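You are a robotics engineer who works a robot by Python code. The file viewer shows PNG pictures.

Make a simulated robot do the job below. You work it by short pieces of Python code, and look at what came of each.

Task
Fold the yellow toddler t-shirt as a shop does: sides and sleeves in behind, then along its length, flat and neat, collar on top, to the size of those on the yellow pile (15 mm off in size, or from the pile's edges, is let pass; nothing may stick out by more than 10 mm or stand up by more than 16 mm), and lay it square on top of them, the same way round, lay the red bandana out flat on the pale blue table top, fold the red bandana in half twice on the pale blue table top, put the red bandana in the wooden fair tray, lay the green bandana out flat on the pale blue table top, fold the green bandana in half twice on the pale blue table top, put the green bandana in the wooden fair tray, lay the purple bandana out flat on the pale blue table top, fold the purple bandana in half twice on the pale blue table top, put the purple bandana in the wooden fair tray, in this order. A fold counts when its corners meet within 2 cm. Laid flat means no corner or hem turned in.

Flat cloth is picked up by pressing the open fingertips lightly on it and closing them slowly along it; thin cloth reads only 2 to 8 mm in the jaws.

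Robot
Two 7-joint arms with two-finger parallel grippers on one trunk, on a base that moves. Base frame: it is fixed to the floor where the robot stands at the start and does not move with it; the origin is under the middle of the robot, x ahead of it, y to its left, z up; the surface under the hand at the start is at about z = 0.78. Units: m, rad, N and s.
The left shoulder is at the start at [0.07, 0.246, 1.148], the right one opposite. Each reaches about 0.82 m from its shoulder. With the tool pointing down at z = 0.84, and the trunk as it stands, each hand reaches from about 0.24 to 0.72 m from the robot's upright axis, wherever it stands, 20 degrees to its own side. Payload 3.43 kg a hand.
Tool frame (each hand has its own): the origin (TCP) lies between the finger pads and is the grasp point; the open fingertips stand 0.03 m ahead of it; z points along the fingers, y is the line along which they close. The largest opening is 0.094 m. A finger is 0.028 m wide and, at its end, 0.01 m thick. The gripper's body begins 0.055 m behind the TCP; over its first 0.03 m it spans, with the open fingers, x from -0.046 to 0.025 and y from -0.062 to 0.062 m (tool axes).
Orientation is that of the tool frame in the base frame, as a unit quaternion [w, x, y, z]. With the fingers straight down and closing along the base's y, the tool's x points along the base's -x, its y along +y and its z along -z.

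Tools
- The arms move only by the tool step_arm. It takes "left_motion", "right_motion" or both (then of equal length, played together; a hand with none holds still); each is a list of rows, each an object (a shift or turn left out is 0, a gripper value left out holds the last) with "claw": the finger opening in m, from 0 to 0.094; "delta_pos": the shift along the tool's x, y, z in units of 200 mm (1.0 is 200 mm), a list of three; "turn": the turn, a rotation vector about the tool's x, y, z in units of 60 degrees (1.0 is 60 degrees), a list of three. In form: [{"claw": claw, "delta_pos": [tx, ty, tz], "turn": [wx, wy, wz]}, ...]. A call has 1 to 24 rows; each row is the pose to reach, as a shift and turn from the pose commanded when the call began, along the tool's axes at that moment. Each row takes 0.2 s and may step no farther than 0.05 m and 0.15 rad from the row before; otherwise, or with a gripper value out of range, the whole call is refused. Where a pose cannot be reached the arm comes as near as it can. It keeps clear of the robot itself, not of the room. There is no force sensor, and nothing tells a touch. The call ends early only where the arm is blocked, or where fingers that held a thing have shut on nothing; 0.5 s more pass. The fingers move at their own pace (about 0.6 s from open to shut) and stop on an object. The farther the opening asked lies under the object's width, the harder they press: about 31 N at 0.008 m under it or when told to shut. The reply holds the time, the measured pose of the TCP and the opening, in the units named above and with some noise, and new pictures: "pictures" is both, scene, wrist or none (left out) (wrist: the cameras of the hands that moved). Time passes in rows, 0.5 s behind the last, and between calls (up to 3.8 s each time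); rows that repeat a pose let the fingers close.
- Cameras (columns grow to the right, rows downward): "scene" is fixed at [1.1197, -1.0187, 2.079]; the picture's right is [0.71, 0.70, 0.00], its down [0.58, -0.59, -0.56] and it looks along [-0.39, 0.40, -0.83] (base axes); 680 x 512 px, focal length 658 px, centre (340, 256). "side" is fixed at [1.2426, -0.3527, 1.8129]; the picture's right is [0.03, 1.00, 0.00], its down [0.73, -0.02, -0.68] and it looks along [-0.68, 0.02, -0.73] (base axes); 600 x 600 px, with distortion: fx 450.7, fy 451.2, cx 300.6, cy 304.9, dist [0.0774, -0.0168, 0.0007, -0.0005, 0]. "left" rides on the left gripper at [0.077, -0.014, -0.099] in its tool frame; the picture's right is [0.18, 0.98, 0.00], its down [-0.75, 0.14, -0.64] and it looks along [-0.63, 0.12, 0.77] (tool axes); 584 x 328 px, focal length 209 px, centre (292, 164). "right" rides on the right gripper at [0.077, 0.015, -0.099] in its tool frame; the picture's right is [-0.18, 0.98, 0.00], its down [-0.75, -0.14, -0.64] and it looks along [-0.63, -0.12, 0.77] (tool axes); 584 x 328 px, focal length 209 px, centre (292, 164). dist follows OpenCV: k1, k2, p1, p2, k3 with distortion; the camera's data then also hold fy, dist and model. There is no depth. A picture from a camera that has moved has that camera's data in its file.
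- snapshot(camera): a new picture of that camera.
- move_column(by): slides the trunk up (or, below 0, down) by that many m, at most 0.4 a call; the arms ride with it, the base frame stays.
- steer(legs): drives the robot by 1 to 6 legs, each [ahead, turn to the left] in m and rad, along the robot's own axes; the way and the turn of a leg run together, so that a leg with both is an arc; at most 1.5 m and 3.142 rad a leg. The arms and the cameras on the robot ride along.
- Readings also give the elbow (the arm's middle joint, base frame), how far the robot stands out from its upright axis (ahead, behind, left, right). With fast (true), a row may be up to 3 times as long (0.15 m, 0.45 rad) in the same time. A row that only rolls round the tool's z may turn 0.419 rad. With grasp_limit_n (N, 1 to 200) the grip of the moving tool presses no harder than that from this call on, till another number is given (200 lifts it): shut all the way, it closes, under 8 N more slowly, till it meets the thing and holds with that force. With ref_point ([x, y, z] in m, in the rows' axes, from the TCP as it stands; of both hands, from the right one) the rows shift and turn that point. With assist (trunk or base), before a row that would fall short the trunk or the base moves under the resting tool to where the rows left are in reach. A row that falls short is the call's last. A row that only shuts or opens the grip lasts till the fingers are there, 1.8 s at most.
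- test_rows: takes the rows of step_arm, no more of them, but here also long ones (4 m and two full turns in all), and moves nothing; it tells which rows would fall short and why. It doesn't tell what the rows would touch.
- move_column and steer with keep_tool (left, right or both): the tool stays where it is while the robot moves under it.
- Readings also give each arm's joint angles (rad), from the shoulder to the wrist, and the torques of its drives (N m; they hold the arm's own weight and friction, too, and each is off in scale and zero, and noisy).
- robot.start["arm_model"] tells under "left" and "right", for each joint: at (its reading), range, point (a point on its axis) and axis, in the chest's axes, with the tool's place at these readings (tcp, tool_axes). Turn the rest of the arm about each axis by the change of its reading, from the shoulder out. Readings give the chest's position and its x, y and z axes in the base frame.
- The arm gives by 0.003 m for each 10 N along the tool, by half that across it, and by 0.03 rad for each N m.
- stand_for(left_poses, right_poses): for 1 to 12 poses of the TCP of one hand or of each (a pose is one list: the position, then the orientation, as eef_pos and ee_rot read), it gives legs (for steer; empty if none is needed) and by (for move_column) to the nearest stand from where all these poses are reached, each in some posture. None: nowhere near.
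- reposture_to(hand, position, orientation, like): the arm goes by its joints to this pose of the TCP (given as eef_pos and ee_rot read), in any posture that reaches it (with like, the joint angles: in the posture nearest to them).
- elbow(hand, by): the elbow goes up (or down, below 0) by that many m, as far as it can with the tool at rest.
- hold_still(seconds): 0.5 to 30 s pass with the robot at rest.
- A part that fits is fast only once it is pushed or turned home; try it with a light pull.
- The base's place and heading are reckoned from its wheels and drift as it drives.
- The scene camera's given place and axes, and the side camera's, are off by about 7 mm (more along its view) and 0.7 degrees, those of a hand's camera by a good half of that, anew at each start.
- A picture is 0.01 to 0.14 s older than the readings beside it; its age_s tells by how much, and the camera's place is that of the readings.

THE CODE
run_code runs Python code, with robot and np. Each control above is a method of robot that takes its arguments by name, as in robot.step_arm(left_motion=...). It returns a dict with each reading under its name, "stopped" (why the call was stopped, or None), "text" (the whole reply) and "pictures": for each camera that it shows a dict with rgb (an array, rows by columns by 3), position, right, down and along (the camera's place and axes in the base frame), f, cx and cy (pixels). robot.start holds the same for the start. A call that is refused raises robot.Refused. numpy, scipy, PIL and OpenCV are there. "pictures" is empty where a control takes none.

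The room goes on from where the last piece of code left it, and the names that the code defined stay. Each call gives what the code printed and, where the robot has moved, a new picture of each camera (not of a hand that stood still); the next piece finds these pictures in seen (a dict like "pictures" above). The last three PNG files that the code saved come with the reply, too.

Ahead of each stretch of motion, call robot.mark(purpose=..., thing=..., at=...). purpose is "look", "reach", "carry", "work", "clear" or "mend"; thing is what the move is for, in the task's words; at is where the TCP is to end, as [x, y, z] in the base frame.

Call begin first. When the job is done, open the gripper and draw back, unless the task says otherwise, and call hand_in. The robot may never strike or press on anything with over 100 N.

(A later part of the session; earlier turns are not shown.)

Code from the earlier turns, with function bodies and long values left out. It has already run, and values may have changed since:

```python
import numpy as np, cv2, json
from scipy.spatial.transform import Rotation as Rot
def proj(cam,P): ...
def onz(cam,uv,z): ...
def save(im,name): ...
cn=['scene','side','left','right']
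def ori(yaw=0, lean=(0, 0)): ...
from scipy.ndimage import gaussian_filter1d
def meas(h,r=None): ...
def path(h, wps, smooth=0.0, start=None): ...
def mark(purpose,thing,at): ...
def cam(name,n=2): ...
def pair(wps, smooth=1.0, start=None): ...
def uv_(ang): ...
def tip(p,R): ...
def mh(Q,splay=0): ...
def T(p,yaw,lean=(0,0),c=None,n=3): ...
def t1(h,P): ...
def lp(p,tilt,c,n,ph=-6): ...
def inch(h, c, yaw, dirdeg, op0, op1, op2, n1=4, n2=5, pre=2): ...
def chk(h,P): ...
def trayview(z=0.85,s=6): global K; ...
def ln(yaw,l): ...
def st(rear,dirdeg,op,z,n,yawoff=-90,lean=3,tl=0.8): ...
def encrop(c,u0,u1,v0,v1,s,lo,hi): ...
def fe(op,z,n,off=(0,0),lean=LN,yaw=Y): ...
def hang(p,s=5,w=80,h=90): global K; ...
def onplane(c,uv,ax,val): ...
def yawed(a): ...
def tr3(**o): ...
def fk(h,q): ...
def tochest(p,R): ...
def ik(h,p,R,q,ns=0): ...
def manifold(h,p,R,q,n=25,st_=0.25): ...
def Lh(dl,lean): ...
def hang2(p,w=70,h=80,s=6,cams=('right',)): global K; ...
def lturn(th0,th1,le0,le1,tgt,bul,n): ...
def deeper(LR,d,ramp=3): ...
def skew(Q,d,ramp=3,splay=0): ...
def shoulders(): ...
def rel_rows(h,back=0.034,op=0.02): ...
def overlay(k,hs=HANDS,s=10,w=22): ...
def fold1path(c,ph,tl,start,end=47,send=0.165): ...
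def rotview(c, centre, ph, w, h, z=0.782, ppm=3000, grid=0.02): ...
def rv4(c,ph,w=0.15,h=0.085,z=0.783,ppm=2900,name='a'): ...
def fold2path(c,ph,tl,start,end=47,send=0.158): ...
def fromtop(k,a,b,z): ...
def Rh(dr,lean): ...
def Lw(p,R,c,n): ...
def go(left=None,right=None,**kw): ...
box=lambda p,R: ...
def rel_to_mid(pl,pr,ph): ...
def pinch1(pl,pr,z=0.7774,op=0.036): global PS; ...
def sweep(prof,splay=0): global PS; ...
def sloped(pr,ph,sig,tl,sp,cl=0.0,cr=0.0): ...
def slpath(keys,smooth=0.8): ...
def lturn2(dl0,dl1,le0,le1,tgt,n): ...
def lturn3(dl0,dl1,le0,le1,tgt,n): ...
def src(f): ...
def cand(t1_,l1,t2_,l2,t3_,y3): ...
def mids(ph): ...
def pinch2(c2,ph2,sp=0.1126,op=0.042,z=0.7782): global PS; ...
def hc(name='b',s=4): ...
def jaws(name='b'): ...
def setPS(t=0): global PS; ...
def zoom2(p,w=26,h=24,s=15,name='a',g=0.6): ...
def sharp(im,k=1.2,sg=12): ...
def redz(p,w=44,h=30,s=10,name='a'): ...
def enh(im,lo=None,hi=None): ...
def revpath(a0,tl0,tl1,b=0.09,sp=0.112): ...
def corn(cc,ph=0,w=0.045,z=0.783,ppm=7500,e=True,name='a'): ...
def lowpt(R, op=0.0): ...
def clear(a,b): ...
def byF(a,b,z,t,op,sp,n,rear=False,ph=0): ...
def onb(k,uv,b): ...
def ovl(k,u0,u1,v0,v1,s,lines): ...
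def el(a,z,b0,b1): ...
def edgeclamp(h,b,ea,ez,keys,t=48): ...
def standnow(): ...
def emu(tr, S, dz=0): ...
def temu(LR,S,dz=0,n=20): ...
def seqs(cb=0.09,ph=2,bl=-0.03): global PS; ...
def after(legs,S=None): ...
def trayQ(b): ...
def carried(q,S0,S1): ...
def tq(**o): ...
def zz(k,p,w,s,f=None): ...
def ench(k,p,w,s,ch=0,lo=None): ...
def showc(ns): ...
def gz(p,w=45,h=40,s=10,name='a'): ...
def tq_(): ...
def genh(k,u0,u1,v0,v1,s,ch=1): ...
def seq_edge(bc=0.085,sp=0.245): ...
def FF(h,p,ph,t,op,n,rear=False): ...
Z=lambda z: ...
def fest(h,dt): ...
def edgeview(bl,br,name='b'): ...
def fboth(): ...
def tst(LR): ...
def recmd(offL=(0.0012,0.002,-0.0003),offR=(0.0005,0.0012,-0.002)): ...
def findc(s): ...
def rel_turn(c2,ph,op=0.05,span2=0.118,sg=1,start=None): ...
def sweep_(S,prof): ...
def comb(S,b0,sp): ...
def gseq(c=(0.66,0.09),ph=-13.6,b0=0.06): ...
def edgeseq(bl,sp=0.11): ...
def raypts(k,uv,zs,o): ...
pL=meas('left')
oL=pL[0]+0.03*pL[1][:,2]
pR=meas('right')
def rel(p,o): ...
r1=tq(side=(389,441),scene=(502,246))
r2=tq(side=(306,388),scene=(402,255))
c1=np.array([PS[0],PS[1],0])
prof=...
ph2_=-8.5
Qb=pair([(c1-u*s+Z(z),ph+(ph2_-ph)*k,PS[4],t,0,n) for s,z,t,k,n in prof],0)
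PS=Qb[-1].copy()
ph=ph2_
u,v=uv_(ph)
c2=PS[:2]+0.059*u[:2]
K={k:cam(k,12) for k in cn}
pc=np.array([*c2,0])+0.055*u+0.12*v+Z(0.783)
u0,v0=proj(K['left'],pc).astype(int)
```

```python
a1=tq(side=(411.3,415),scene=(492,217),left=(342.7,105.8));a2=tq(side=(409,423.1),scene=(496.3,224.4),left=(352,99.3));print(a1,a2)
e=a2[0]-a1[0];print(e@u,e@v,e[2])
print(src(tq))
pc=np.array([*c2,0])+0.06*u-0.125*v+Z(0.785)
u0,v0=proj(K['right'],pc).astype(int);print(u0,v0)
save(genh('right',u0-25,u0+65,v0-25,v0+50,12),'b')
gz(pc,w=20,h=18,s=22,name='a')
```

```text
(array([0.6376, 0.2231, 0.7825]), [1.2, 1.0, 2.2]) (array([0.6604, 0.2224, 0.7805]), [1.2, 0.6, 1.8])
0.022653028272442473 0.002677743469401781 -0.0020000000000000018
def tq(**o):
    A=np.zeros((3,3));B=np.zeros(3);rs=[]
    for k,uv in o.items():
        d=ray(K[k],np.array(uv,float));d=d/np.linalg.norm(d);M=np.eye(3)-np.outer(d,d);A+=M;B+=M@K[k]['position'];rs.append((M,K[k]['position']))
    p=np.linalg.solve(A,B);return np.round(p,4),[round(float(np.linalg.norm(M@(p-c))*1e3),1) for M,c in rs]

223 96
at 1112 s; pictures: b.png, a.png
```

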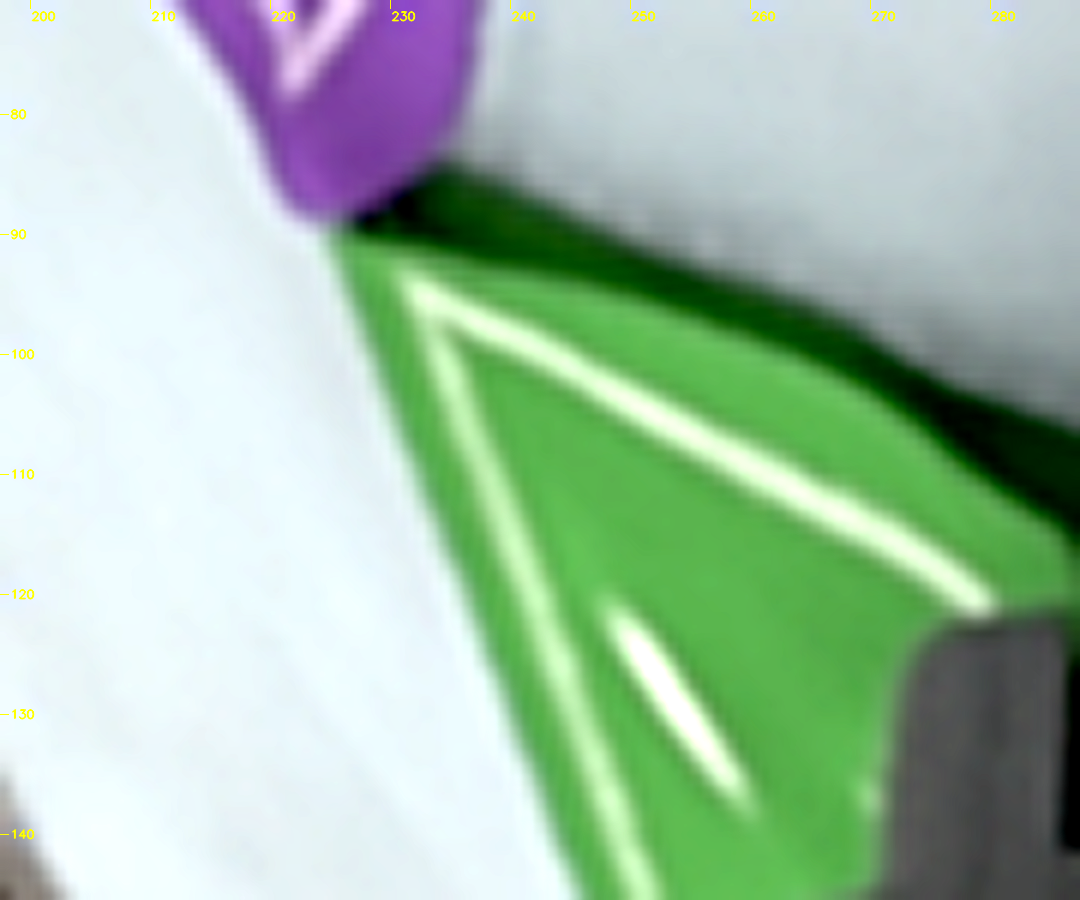

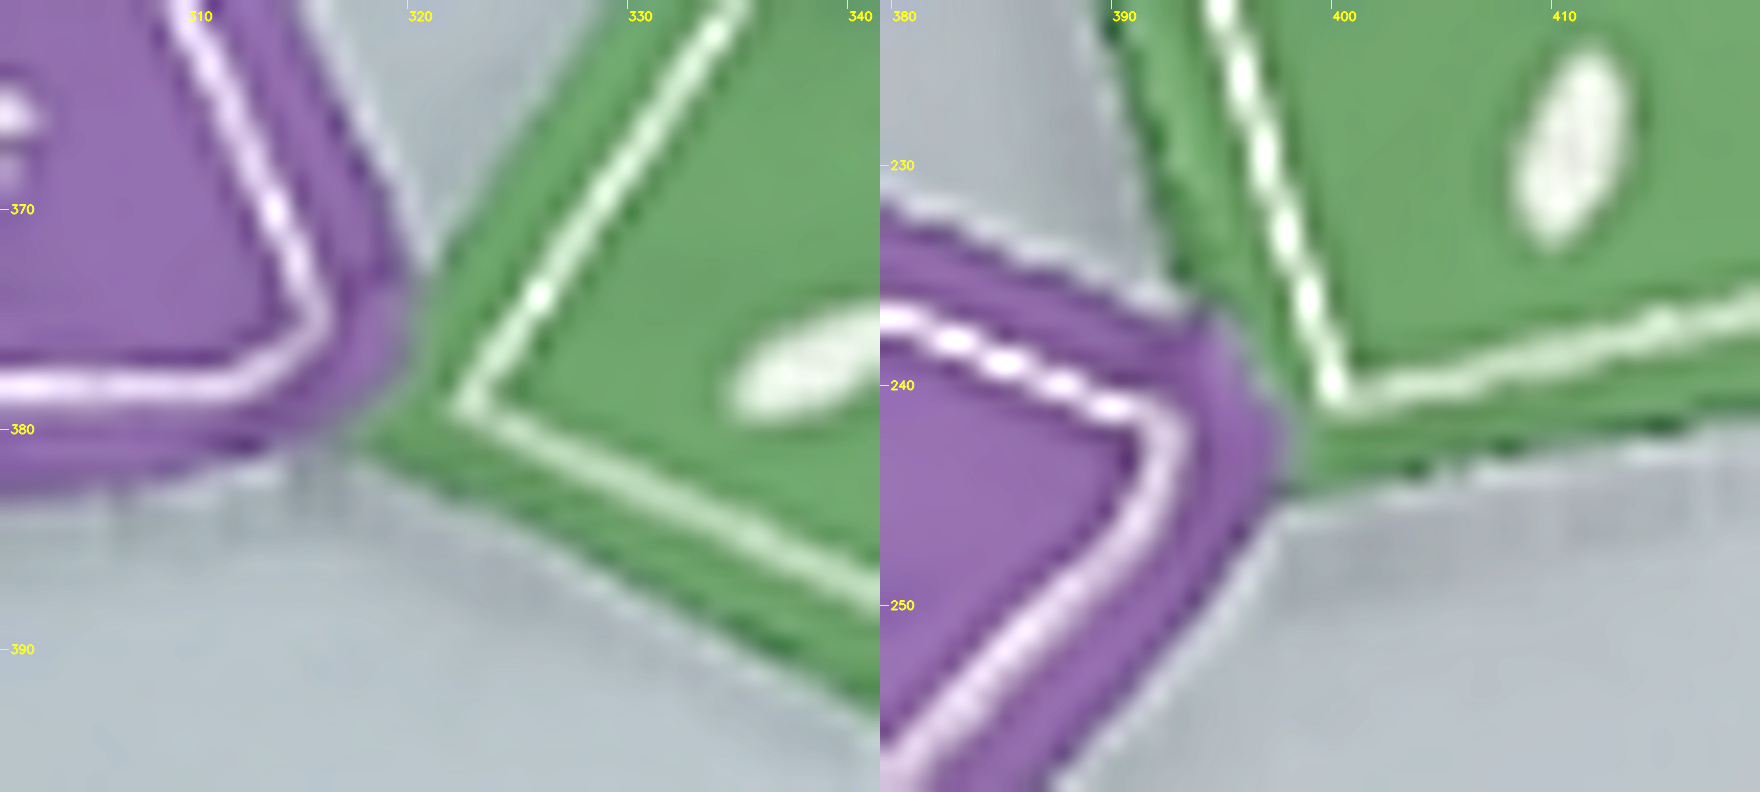

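```python
C2=np.array([*c2,0.0]);sp=PS[4]
def two(wps,smooth=0.6,start=None):
    # wps: (left tip (u,v,z), right tip (u,v,z), tilt, claw, rows) about C2 in the ph frame
    s=np.array(start if start is not None else TW,float);Q=[s]
    for l,r,t,c,n in wps:
        e=np.array([*l,*r,t,c],float)
        for k in np.arange(1,n+1)/n:Q.append(s+(e-s)*k)
        s=e
    Q=np.array(Q)
    if smooth:
        k=min(int(3*smooth)+1,len(Q)-1);E=np.vstack([2*Q[0]-Q[k:0:-1],Q,2*Q[-1]-Q[-2:-k-2:-1]]);Q[:,:7]=gaussian_filter1d(E,smooth,axis=0,truncate=3.0)[k:-k,:7]
    L=[];R=[]
    for q in Q[1:]:
        pl_=C2+q[0]*u+q[1]*v+Z(q[2]);pr_=C2+q[3]*u+q[4]*v+Z(q[5]);d=pl_-pr_;p_=np.degrees(np.arctan2(d[1],d[0]))-90;p_=ph+0.5*(p_-ph)
        Tl=Rot.from_rotvec(-uv_(p_)[1]*np.radians(q[6])).as_matrix();Rl=Tl@ori(p_-90);Rr=Tl@ori(p_+90)
        L.append((tip(pl_,Rl),Rl,q[7]));R.append((tip(pr_,Rr),Rr,q[7]))
    return L,R,Q[1:]
h2=sp/2
TW=[-0.059,h2,0.795,-0.059,-h2,0.795,47,0]
L,R,Q=two([((-0.03,h2,0.845),(-0.04,-h2,0.83),48,0,3),((0.03,h2-0.001,0.888),(0.0,-h2+0.001,0.865),50,0,4),((0.088,h2-0.004,0.900),(0.04,-h2+0.002,0.88),50,0,4)])
print(np.round(np.linalg.norm(Q[:,:3]-Q[:,3:6],axis=1),4),tst((L,R)))
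mark('mend','green bandana',L[-1][0]);go(L,R);TW=Q[-1].copy()
K={k:cam(k,8) for k in cn}
save(genh('left',130,330,30,200,6),'b')
gz(C2+0.08*u+0.11*v+Z(0.82),w=30,h=28,s=15,name='a')
```

```text
[0.2432 0.2434 0.2436 0.2436 0.2436 0.2438 0.2439 0.2436 0.2432 0.2429
 0.2427] every row is in reach
left at [0.6645 0.2226 0.9204] off mm [0.9 2.2 1.1] rot [ 0.003 -0.007  0.01 ] grip 0.002 q [ 1.93  0.39  0.42  2.1  -2.86 -1.03  1.14]
right at [ 0.5814 -0.0058  0.8983] off mm [ 0.4  1.2 -1. ] rot [-0.    -0.005  0.013] grip 0.002 q [ 1.74 -0.    0.64  2.09 -1.92 -1.76  1.72]
at 1116 s; pictures: scene, right, left, side, b.png, a.png
```

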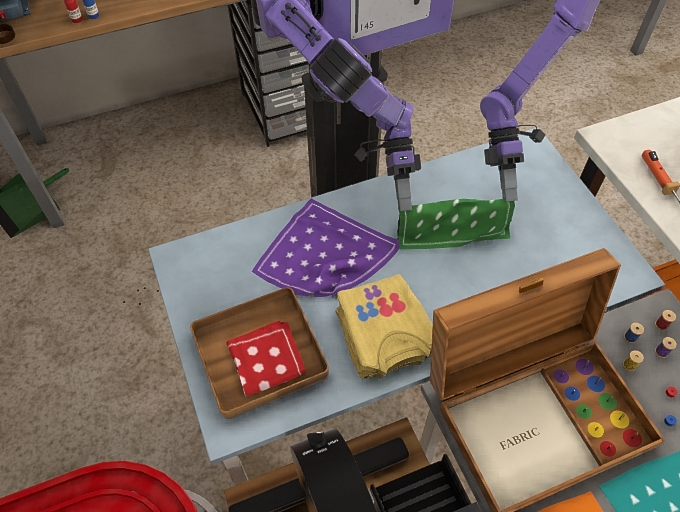

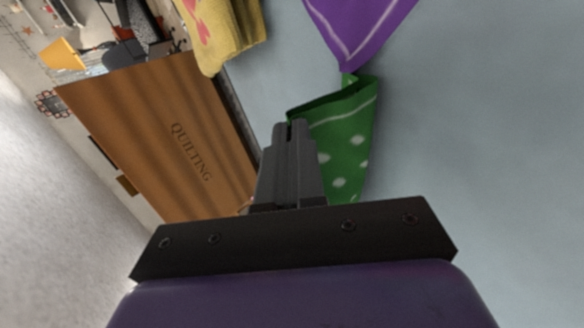

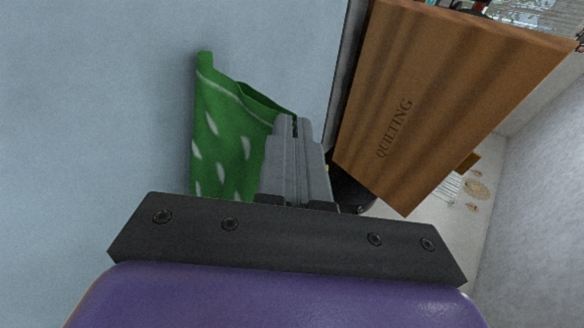

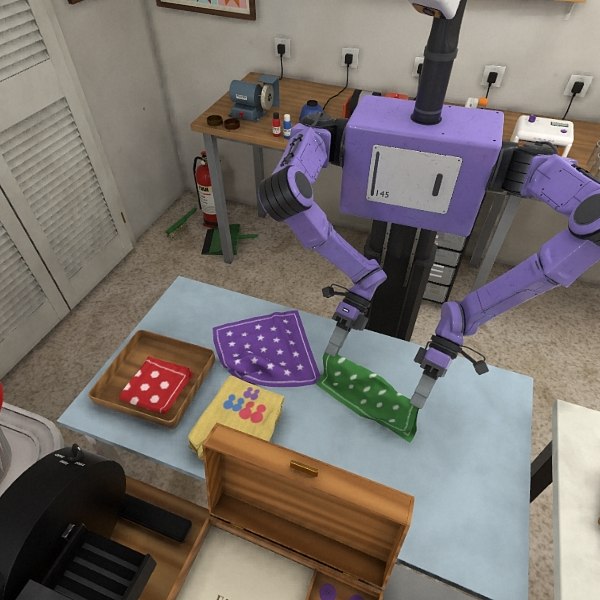

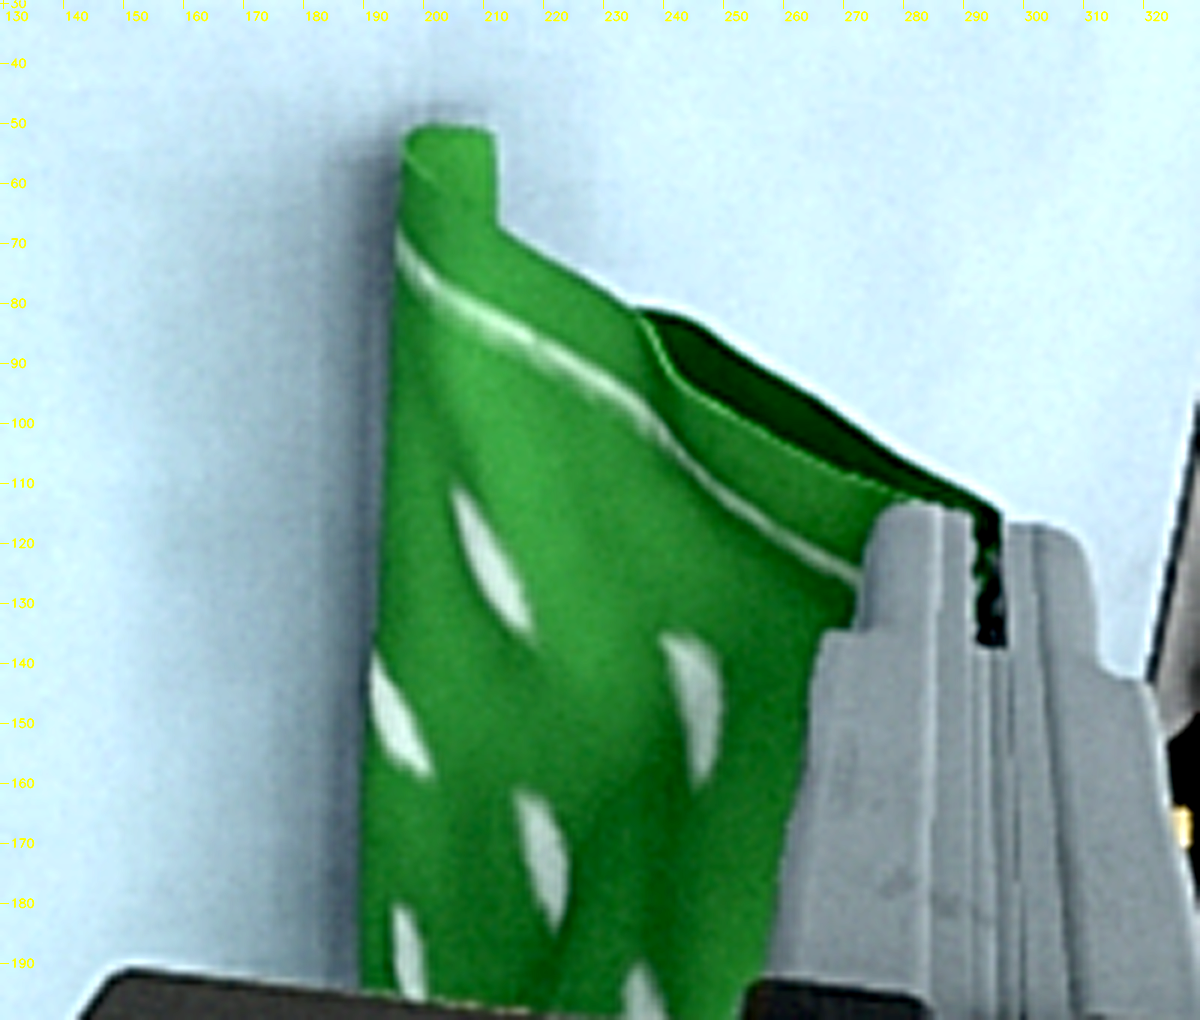

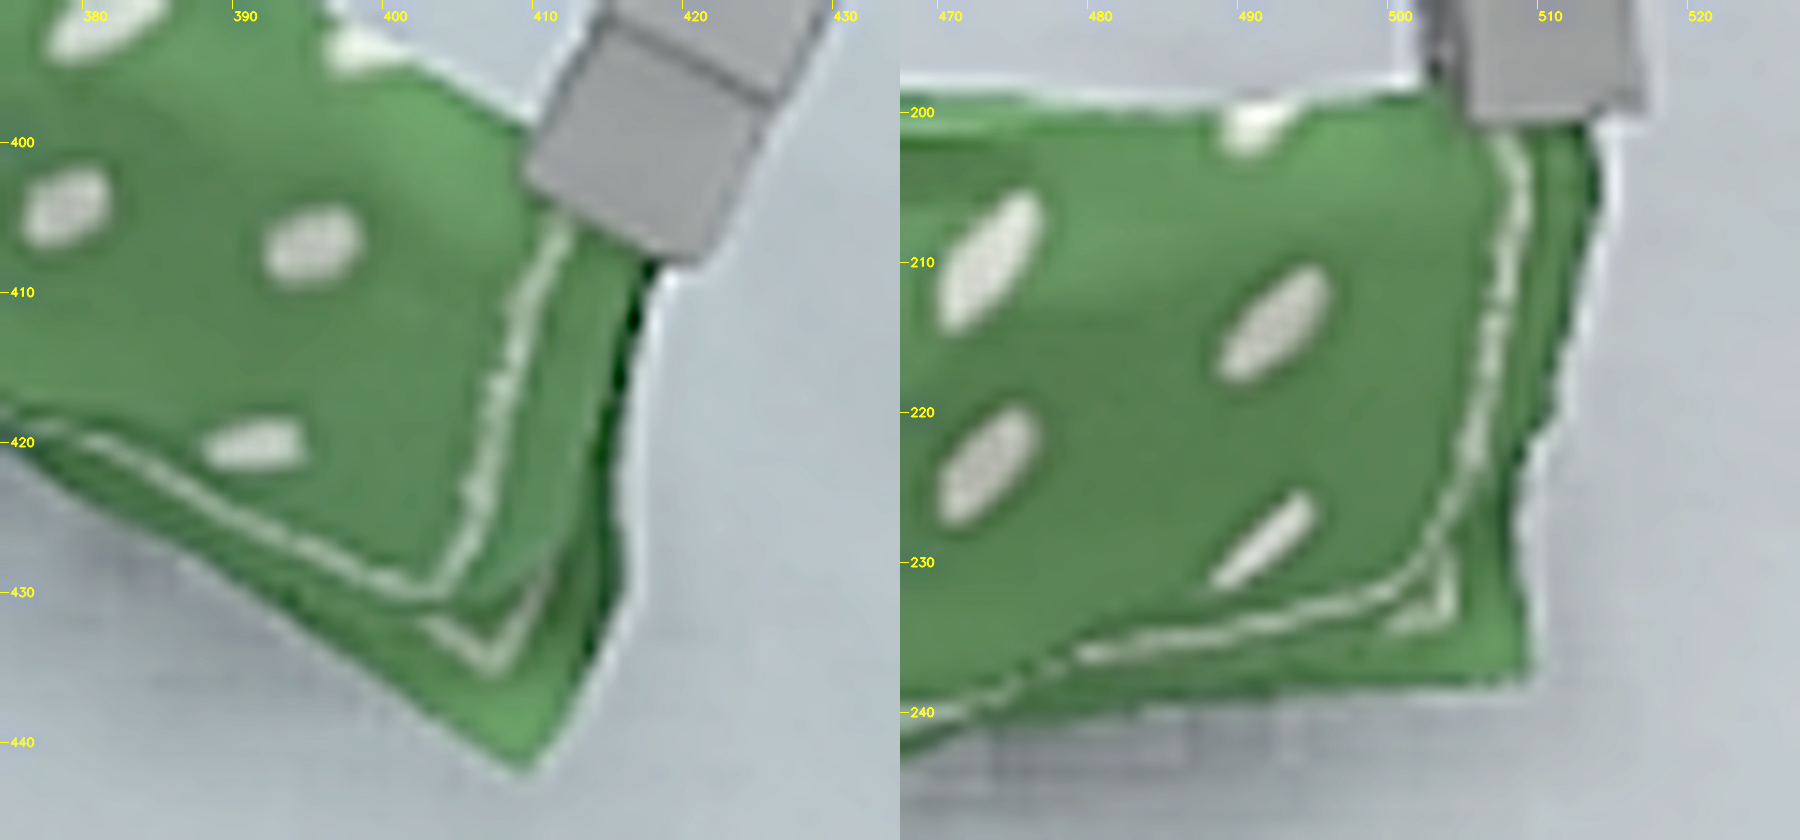

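```python
def uvz(r): e=r[0]-C2;return (round(e@u*1e3),round(e@v*1e3),r[0][2],r[1])
print('long tip',uvz(tq(side=(409.5,441.5),scene=(509.3,237.8))))
print('long stripe',uvz(tq(side=(407.3,435),scene=(504,233.6))))
print('short stripe',uvz(tq(side=(403.3,430),scene=(500.5,231.6))))
for uv in[(209,52),(196,54)]:
    p=onz(K['left'],np.array([uv],float),0.782)[0];print(uv,uvz((p,0)))
print(TW)
```

```text
long tip (106, 138, 0.7784, [0.3, 0.3])
long stripe (95, 128, 0.7835, [0.4, 0.4])
short stripe (96, 115, 0.7971, [0.0, 0.0])
(209, 52) (108, 139, 0.782, 0)
(196, 54) (95, 139, 0.782, 0)
[ 8.80000000e-02  1.17539837e-01  9.00000000e-01  4.00000000e-02
 -1.19539837e-01  8.80000000e-01  5.00000000e+01  0.00000000e+00]
at 1116 s; pictures: none, as the robot has not moved
```

```python
print(src(box));print(src(Lw));print(src(lowpt));print(src(FF));print(src(t1))
```

```text
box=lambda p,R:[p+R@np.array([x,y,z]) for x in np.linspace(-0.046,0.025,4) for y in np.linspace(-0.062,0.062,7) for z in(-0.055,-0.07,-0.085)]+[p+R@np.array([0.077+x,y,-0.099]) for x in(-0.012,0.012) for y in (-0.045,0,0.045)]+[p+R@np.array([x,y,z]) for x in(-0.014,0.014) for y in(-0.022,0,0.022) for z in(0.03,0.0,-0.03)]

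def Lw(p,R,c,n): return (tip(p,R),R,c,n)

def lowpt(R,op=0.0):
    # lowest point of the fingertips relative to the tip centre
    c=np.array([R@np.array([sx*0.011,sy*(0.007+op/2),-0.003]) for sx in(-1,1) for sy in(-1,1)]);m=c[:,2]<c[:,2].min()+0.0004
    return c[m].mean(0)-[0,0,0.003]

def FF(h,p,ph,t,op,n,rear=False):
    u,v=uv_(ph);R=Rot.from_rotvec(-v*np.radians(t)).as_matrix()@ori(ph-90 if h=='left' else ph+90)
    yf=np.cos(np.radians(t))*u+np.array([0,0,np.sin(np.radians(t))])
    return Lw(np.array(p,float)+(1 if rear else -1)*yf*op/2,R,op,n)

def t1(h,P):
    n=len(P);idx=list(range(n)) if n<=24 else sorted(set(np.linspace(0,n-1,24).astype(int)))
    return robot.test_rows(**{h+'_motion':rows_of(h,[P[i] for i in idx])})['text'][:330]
at 1116 s; pictures: none, as the robot has not moved
```

```python
def Rtilt(yaw,dirdeg,t):
    # hand whose body leans toward compass direction dirdeg by t degrees
    d=np.array([np.cos(np.radians(dirdeg)),np.sin(np.radians(dirdeg)),0]);ax=np.cross([0,0,1],d)
    return Rot.from_rotvec(ax*np.radians(t)).as_matrix()@ori(yaw)
def boxo(p,R,op):
    B=[p+R@np.array([x,y,z]) for x in np.linspace(-0.046,0.025,6) for y in np.linspace(-0.062,0.062,9) for z in(-0.055,-0.07,-0.085,-0.11)]
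    B+=[p+R@np.array([0.077+x,y,-0.099]) for x in(-0.012,0.012) for y in (-0.045,0,0.045)]
    B+=[p+R@np.array([x,s*(op/2+w),z]) for x in(-0.014,0,0.014) for s in(-1,1) for z,ws in((0.03,(0,0.01)),(0.01,(0,0.014)),(-0.01,(0,0.018)),(-0.035,(0,0.022))) for w in ws]
    return np.array(B)
def gap(a,b): return round(float(np.min(np.linalg.norm(boxo(a[0],a[1],a[2])[:,None]-boxo(b[0],b[1],b[2])[None],axis=-1))),3)
res=[]
for phx,Hc in((3,(0.62,0.245)),):
    ux,vx=uv_(phx);P=np.array([*Hc,0])-0.006*ux-0.019*vx
    for dr,t,yw in[(0,40,-180),(0,40,-90),(30,45,-150),(45,45,-135),(45,45,-90),(60,50,-120),(90,50,-90),(0,45,0),(30,45,30)]:
        R=Rtilt(phx+yw,phx+dr,t);pL=P+Z(0.78)-lowpt(R);Lt=Lw(pL,R,0.0,1)
        Rt=T(P-0.052*ux+Z(0.78),phx+90,(0,0),0.04,1);Rt2=T(P-0.047*ux+Z(0.783),phx+90,(0,0),0.0,1)
        print(dr,t,yw,'gap',gap(Lt,Rt),gap(Lt,Rt2),'low',round(boxo(*Lt[:3])[:-48,2].min(),3))
```

```text
0 40 -180 gap 0.003 0.006 low 0.829
0 40 -90 gap 0.007 0.008 low 0.81
30 45 -150 gap 0.004 0.003 low 0.817
45 45 -135 gap 0.002 0.005 low 0.817
45 45 -90 gap 0.003 0.005 low 0.806
60 50 -120 gap 0.003 0.003 low 0.804
90 50 -90 gap 0.006 0.003 low 0.804
0 45 0 gap 0.002 0.014 low 0.816
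30 45 30 gap 0.004 0.004 low 0.816
at 1116 s; pictures: none, as the robot has not moved
```

```python
phx=3;Hc=(0.62,0.245)
ux,vx=uv_(phx);P=np.array([*Hc,0])-0.005*ux-0.016*vx
def pintest(dr,t,yw,dist,P=P,phx=phx,show=True):
    ux,vx=uv_(phx)
    R=Rtilt(phx+yw,phx+dr,t);pL=P+Z(0.78)-lowpt(R)
    Lp=path('left',[T(P-0.05*ux+0.08*vx+Z(0.87),phx-90,(0,0),0.02,4),Lw(pL+Z(0.04)+0.02*vx,R,0.0,6),Lw(pL,R,0.0,2),(None,None,None,4)],0)
    Rp=path('right',[T(P-0.08*ux-0.2*vx+Z(0.86),phx+90,(0,0),0.03,6),T(P-dist*ux-0.12*vx+Z(0.82),phx+90,(0,0),0.03,5),T(P-dist*ux+Z(0.80),phx+90,(0,0),0.03,3),T(P-dist*ux+Z(0.78),phx+90,(0,0),0.03,2)],0)
    s=tst((Lp,Rp))
    if show:print(dr,t,yw,dist,'gap',gap(Lp[-1],Rp[-1]),'low',round(boxo(*Lp[-1][:3])[:-48,2].min(),3),s[:210])
for dr,t,yw in[(0,48,-180),(0,48,-90),(20,50,-160),(20,48,-70),(40,50,-140),(40,48,-50),(0,45,0),(20,45,20)]:
    for dist in(0.06,):pintest(dr,t,yw,dist)
```

```text
0 48 -180 0.06 gap 0.012 low 0.809 left hand would fall short: row 9, 10, 11, 12, 13, 14, 15, 16 (row 9: joint 2, 5 at its end (1 is at the shoulder); short by 0.004 m and 0.07 rad; another posture of the arm reaches the last pose; with assist t
0 48 -90 0.06 gap 0.016 low 0.797 left hand would fall short: row 8, 9, 10, 11, 12, 13, 14, 15, 16 (row 8: the arm would meet the robot's body; short by 0.016 m and 0.14 rad; the last pose is in reach with the trunk moved by -0.15 m; with assis
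20 50 -160 0.06 gap 0.009 low 0.804 right hand would fall short: row 14 (row 14: the arm would meet the other arm; short by 0.009 m and 0.0 rad; the last pose is in reach with the trunk moved by -0.35 m; with assist the robot looks for a place fr
20 48 -70 0.06 gap 0.007 low 0.797 every row is in reach
40 50 -140 0.06 gap 0.006 low 0.804 every row is in reach
40 48 -50 0.06 gap 0.004 low 0.797 every row is in reach
0 45 0 0.06 gap 0.011 low 0.816 left hand would fall short: row 6, 7, 8, 9, 10, 11, 12, 13, 14, 15, 16 (row 6: the arm would meet the robot's body; short by 0.016 m and 0.279 rad; another posture of the arm reaches the last pose; with assist 
20 45 20 0.06 gap 0.009 low 0.816 left hand would fall short: row 6, 7, 8, 9, 10, 11, 12, 13, 14, 15, 16 (row 6: the arm would meet the robot's body; short by 0.005 m and 0.105 rad; another posture of the arm reaches the last pose; with assist
at 1116 s; pictures: scene, side
```

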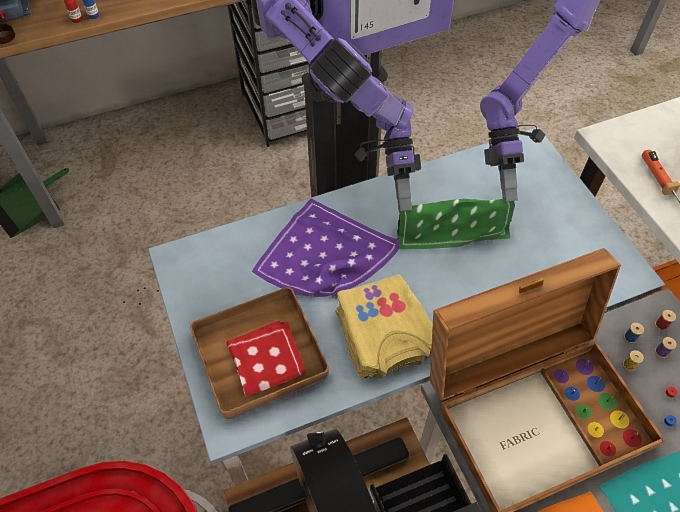

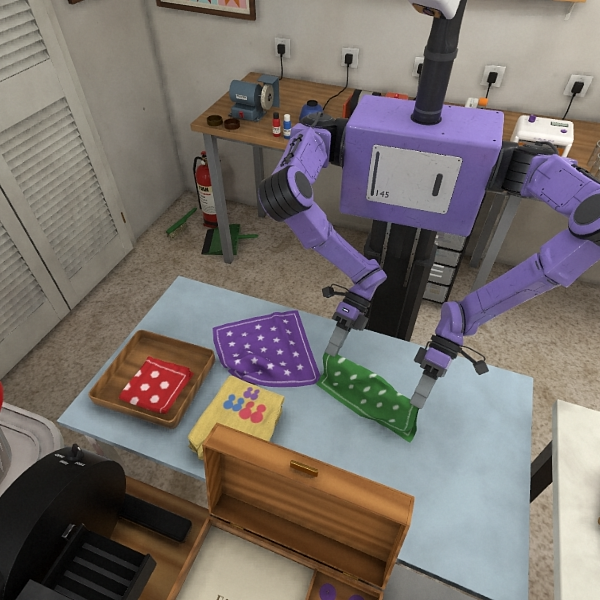

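```python
def lr(pl_,pr_,t,c,p_=None):
    d=pl_-pr_;p_=np.degrees(np.arctan2(d[1],d[0]))-90 if p_ is None else p_
    Tl=Rot.from_rotvec(-uv_(p_)[1]*np.radians(t)).as_matrix();Rl=Tl@ori(p_-90);Rr=Tl@ori(p_+90)
    return (tip(pl_,Rl),Rl,c),(tip(pr_,Rr),Rr,c)
l0=C2+TW[0]*u+TW[1]*v+Z(TW[2]);r0=C2+TW[3]*u+TW[4]*v+Z(TW[5]);print(l0,r0)
phn=0;un,vn=uv_(phn)
r1=np.array([0.497,-0.016,0.795]);l1=r1+sp*vn
kl=[0.13,0.30,0.48,0.65,0.80,0.92,0.97,1.0];zl=[0.897,0.89,0.877,0.858,0.834,0.811,0.801,0.795]
kr=[0.05,0.14,0.28,0.46,0.68,0.87,0.95,1.0];zr=[0.88,0.876,0.867,0.852,0.831,0.81,0.801,0.795]
Lp=[];Rp=[];p0=ph+0.5*(np.degrees(np.arctan2(*(l0-r0)[[1,0]]))-90-ph)
for i in range(8):
    a=l0+(l1-l0)*kl[i];a[2]=zl[i];b=r0+(r1-r0)*kr[i];b[2]=zr[i]
    d=a-b;n=np.linalg.norm(d);a=b+d/n*sp
    x,y=lr(a,b,50-3*kl[i],0,p0+(phn-p0)*kl[i]);Lp.append(x);Rp.append(y)
print(chk('left',Lp),tst((Lp,Rp)))
Lp0,Rp0=Lp,Rp
Hc=l1+0.137*un+0.015*vn;Hc[2]=0;print(Hc)
for dr,t,yw in[(20,48,-70),(30,48,-60),(10,48,-80)]:
    pintest(dr,t,yw,0.057,P=Hc-0.005*un-0.016*vn,phx=phn)
c2n=(l1+r1)[:2]/2+0.06*un[:2]
Q=pair([((*c2n,0.85),phn+45,0.14,0,0.05,6),((*c2n,0.838),phn+90,0.118,0,0.05,6),((*c2n,0.7782),phn+90,0.109,0,0.05,2),((*c2n,0.915),phn+90,0.109,0,0,3)],0,start=[*c2n,0.86,0,0.2,0,0.05])
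Qa,Qb=comb(Q[-1],0.06,0.109);print(tst(mh(np.vstack([Q,Qa,Qb]),0.5)))
```

```text
[0.68588001 0.21473582 0.9       ] [ 0.60336465 -0.01264489  0.88      ]
[0.038 0.046] every row is in reach
[0.634      0.24207967 0.        ]
20 48 -70 0.057 gap 0.007 low 0.797 left hand would fall short: row 12, 13, 14, 15, 16 (row 12: the arm is stretched; short by 0.01 m and 0.0 rad; the last pose is in reach with the trunk moved by -0.15 m; with assist the robot looks for a place 
30 48 -60 0.057 gap 0.005 low 0.797 every row is in reach
10 48 -80 0.057 gap 0.009 low 0.797 left hand would fall short: row 8, 9, 10, 12, 13, 14, 15, 16 (row 8: the arm would meet the robot's body; short by 0.006 m and 0.052 rad; the last pose is in reach with the trunk moved by -0.15 m; with assist t
every row is in reach
at 1116 s; pictures: scene, side
```

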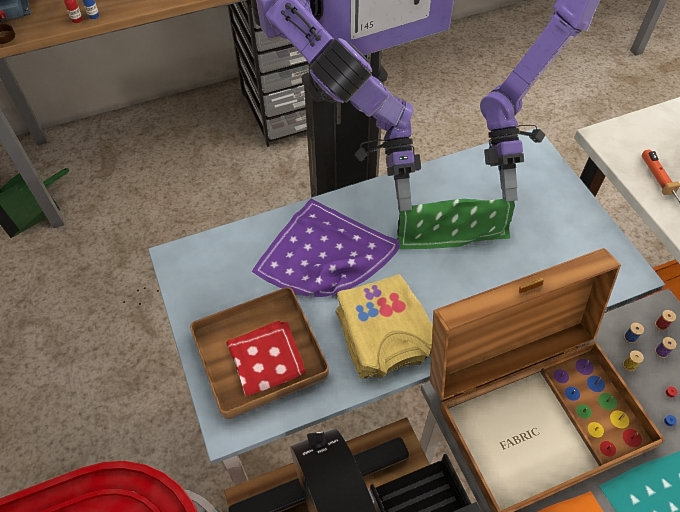

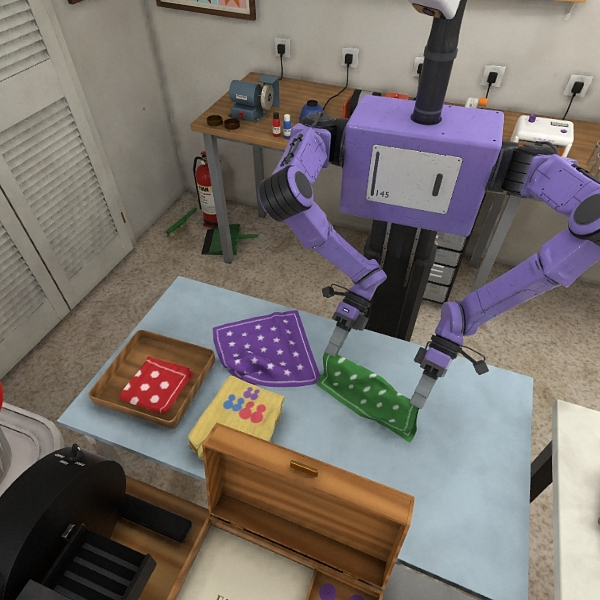

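```python
phn=2;un,vn=uv_(phn)
r1=np.array([0.478,-0.016,0.795]);l1=r1+sp*vn
kl=[0.11,0.25,0.41,0.57,0.72,0.85,0.94,0.98,1.0];zl=[0.897,0.891,0.881,0.867,0.848,0.826,0.808,0.799,0.795]
kr=[0.05,0.14,0.27,0.43,0.61,0.79,0.92,0.975,1.0];zr=[0.88,0.877,0.871,0.861,0.845,0.825,0.808,0.799,0.795]
Lp=[];Rp=[]
for i in range(9):
    a=l0+(l1-l0)*kl[i];a[2]=zl[i];b=r0+(r1-r0)*kr[i];b[2]=zr[i]
    d=a-b;n=np.linalg.norm(d);a=b+d/n*sp
    x,y=lr(a,b,50-3*kl[i],0,p0+(phn-p0)*kl[i]);Lp.append(x);Rp.append(y)
s1=tst((Lp,Rp));print(chk('left',Lp),s1)
Hc=l1+0.137*un+0.015*vn;Hc[2]=0;print(Hc)
for dr,t,yw in[(20,48,-70),(10,48,-80)]:
    pintest(dr,t,yw,0.057,P=Hc-0.005*un-0.016*vn,phx=phn)
c2n=(l1+r1)[:2]/2+0.06*un[:2]
Q=pair([((*c2n,0.85),phn+45,0.14,0,0.05,6),((*c2n,0.838),phn+90,0.118,0,0.05,6),((*c2n,0.7782),phn+90,0.109,0,0.05,2),((*c2n,0.915),phn+90,0.109,0,0,3)],0,start=[*c2n,0.86,0,0.2,0,0.05])
Qa,Qb=comb(Q[-1],0.06,0.109);s2=tst(mh(np.vstack([Q,Qa,Qb]),0.5));print(s2)
if 'every' in s1 and 'every' in s2:
    mark('mend','green bandana',Lp[-1][0]);go(Lp,Rp)
    ph=phn;u,v=uv_(ph);PS=np.array([*(l1+r1)/2,ph,sp,47,0]);c2=PS[:2]+0.059*u[:2];C2=np.array([*c2,0.])
    K={k:cam(k,4) for k in cn};rv4(c2,ph,w=0.16,h=0.095,ppm=2800)
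```

```text
[0.038 0.046] every row is in reach
[0.60590969 0.24670369 0.        ]
20 48 -70 0.057 gap 0.007 low 0.797 every row is in reach
10 48 -80 0.057 gap 0.009 low 0.797 left hand would fall short: row 9, 10, 11 (row 9: joint 2, 5 at its end (1 is at the shoulder); short by 0.006 m and 0.052 rad; another posture of the arm reaches the last pose; with assist the robot looks for 
every row is in reach
left at [0.4488 0.2276 0.8146] off mm [ 1.2  1.4 -0.9] rot [ 0.005 -0.008  0.002] grip 0.002 q [ 1.25  0.39  0.5   2.2  -2.59 -2.01  1.61]
right at [ 0.4572 -0.017   0.8136] off mm [ 1.1 -0.3 -1.9] rot [-0.006 -0.007  0.015] grip 0.002 q [ 1.4  -0.16  0.41  2.12 -2.14 -1.98  1.95]
at 1118 s; pictures: scene, right, left, side, a.png
```

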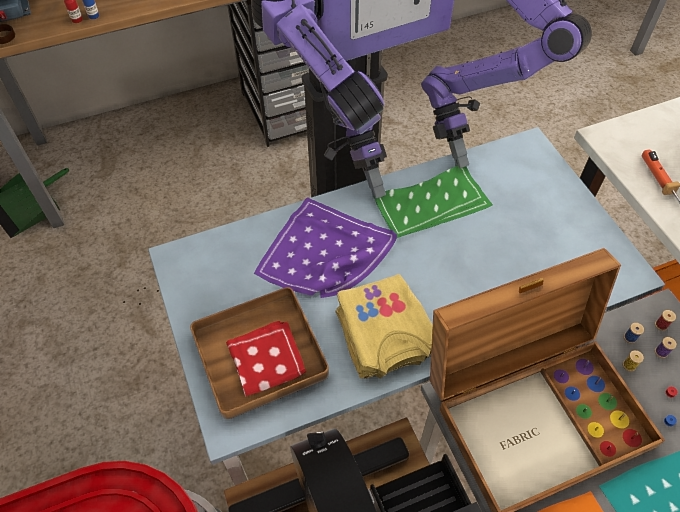

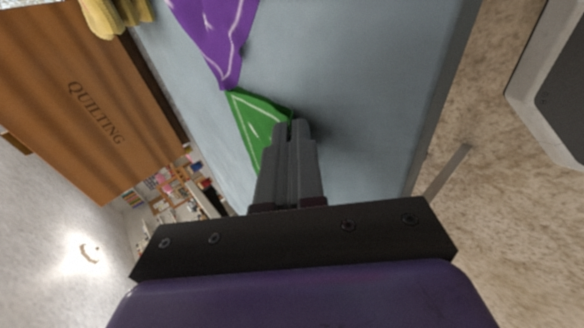

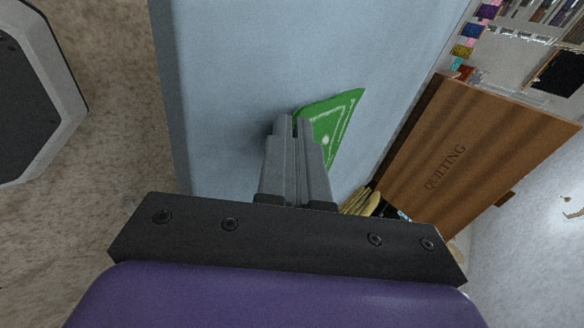

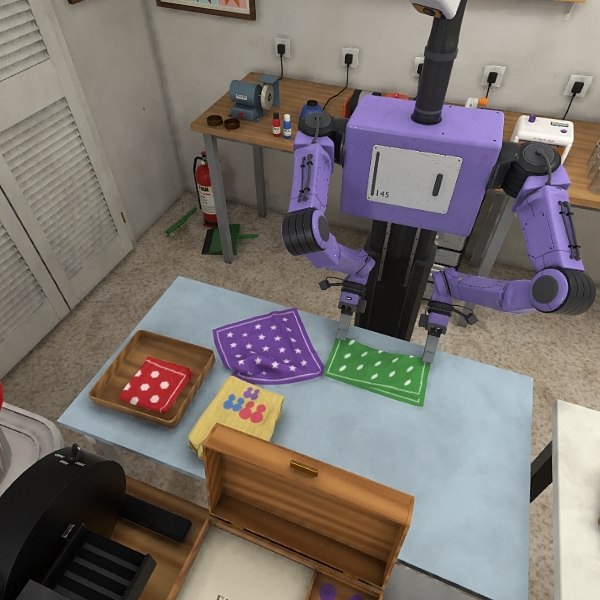

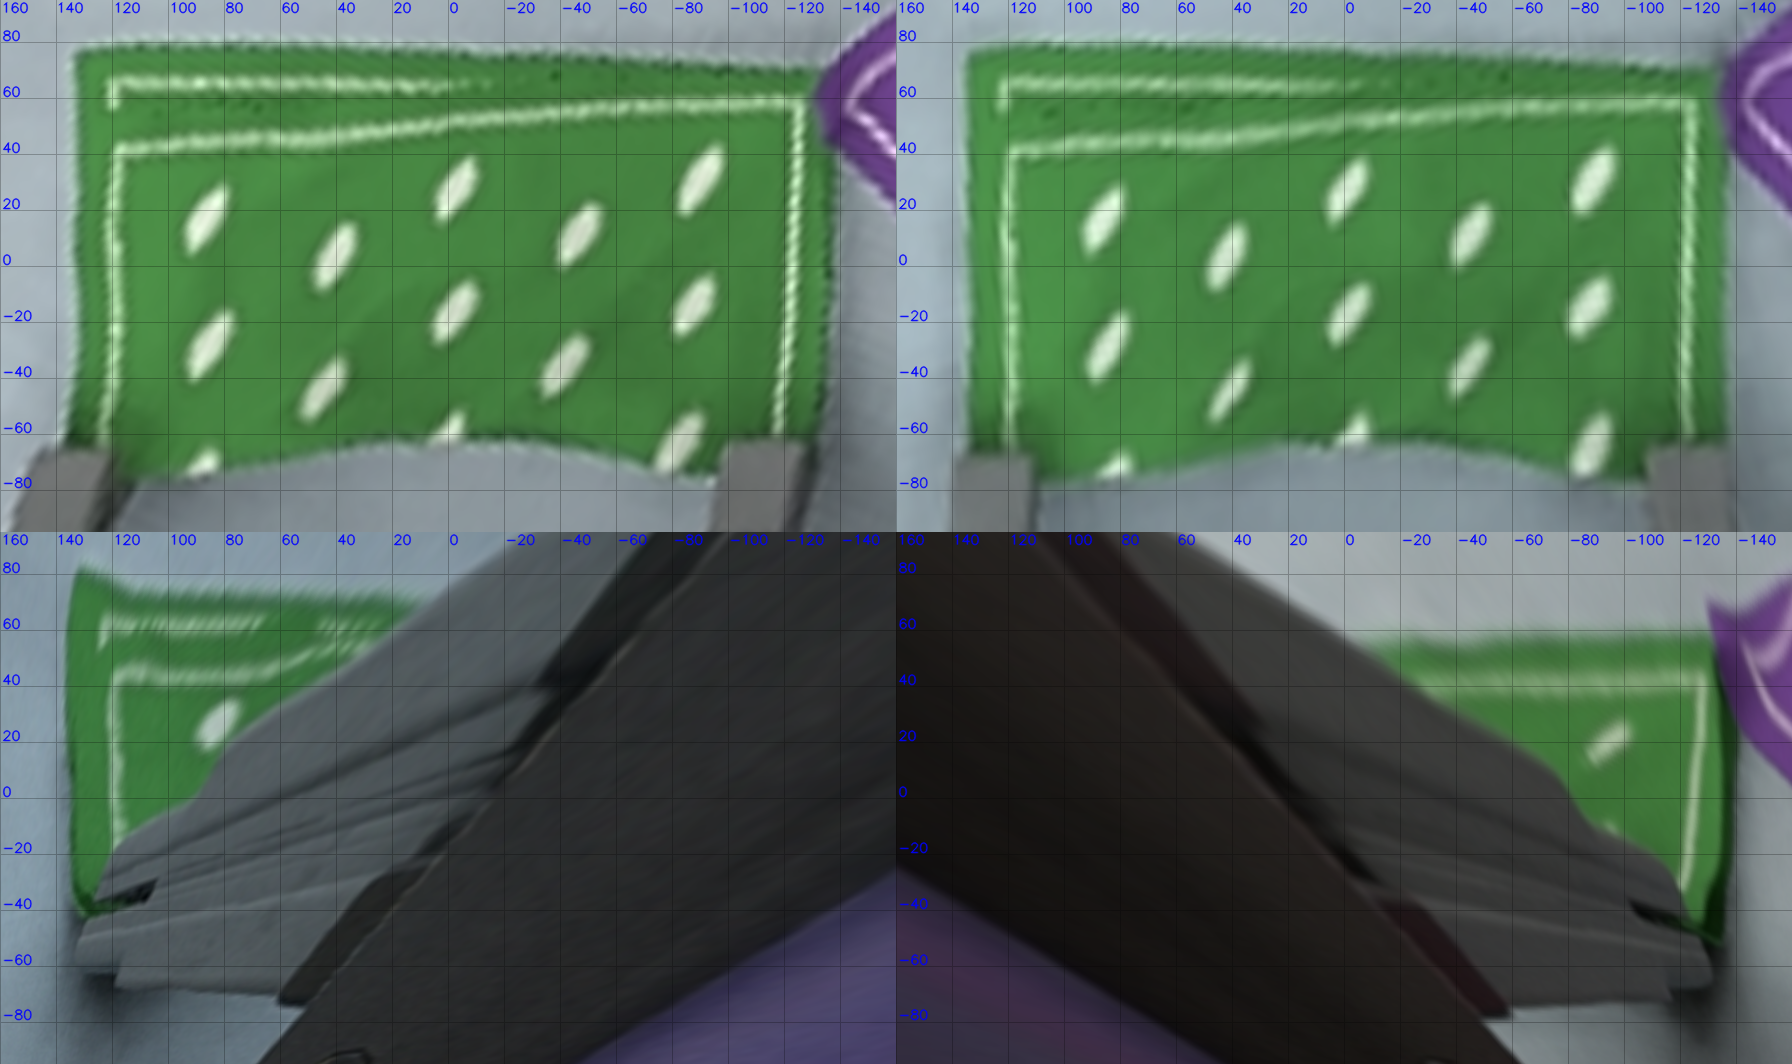

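```python
def W(uu,vv,z=0): return C2+uu*u+vv*v+Z(z)
Rpin=Rtilt(ph-68,ph+22,48);Pp=W(0.072,0.120)
L1=rel_rows('left',back=0.026);R1=rel_rows('right',back=0.026)
Lp=L1+path('left',[T(W(-0.08,0.14,0.835),ph-90,(32,0),0.015,3),T(W(-0.02,0.19,0.87),ph-82,(0,0),0.0,5),Lw(Pp+Z(0.845)+0.03*v-lowpt(Rpin),Rtilt(ph-70,ph+30,36),0.0,6),Lw(Pp+Z(0.797)-lowpt(Rpin),Rpin,0.0,4)],0.7,start=L1[-1])
Rp=R1+path('right',[T(W(-0.075,-0.115,0.835),ph+90,(32,0),0.02,3),T(W(-0.03,-0.07,0.85),ph+90,(0,0),0.032,5),T(W(0.0,0.04,0.835),ph+90,(0,0),0.032,6),T(W(0.008,0.085,0.815),ph+90,(0,0),0.032,4)],0.7,start=R1[-1])
print(chk('left',Lp),chk('right',Rp),[gap(a,b) for a,b in zip(Lp,Rp)][-8:]);s=tst((Lp,Rp));print(s)
if 'every' in s:
    mark('mend','green bandana',Lp[-1][0]);go(Lp,Rp)
    K={k:cam(k,4) for k in cn};rv4(W(0.01,0.07)[:2],ph,w=0.10,h=0.09,z=0.7815,ppm=4000)
```

```text
[0.02  0.115] [0.019 0.112] [0.092, 0.071, 0.05, 0.034, 0.022, 0.021, 0.016, 0.014]
every row is in reach
left at [0.6157 0.2383 0.8235] off mm [1.2 2.1 0.2] rot [ 0.004 -0.007  0.005] grip 0.0 q [ 1.36  0.23  0.72  0.83  0.09 -1.72 -0.48]
right at [0.5354 0.1935 0.8435] off mm [-2.4  0.7 -1.5] rot [-0.001 -0.009  0.01 ] grip 0.0328 q [ 1.55 -0.25  0.89  1.4  -1.18 -1.06  0.33]
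at 1124 s; pictures: scene, right, left, side, a.png
```

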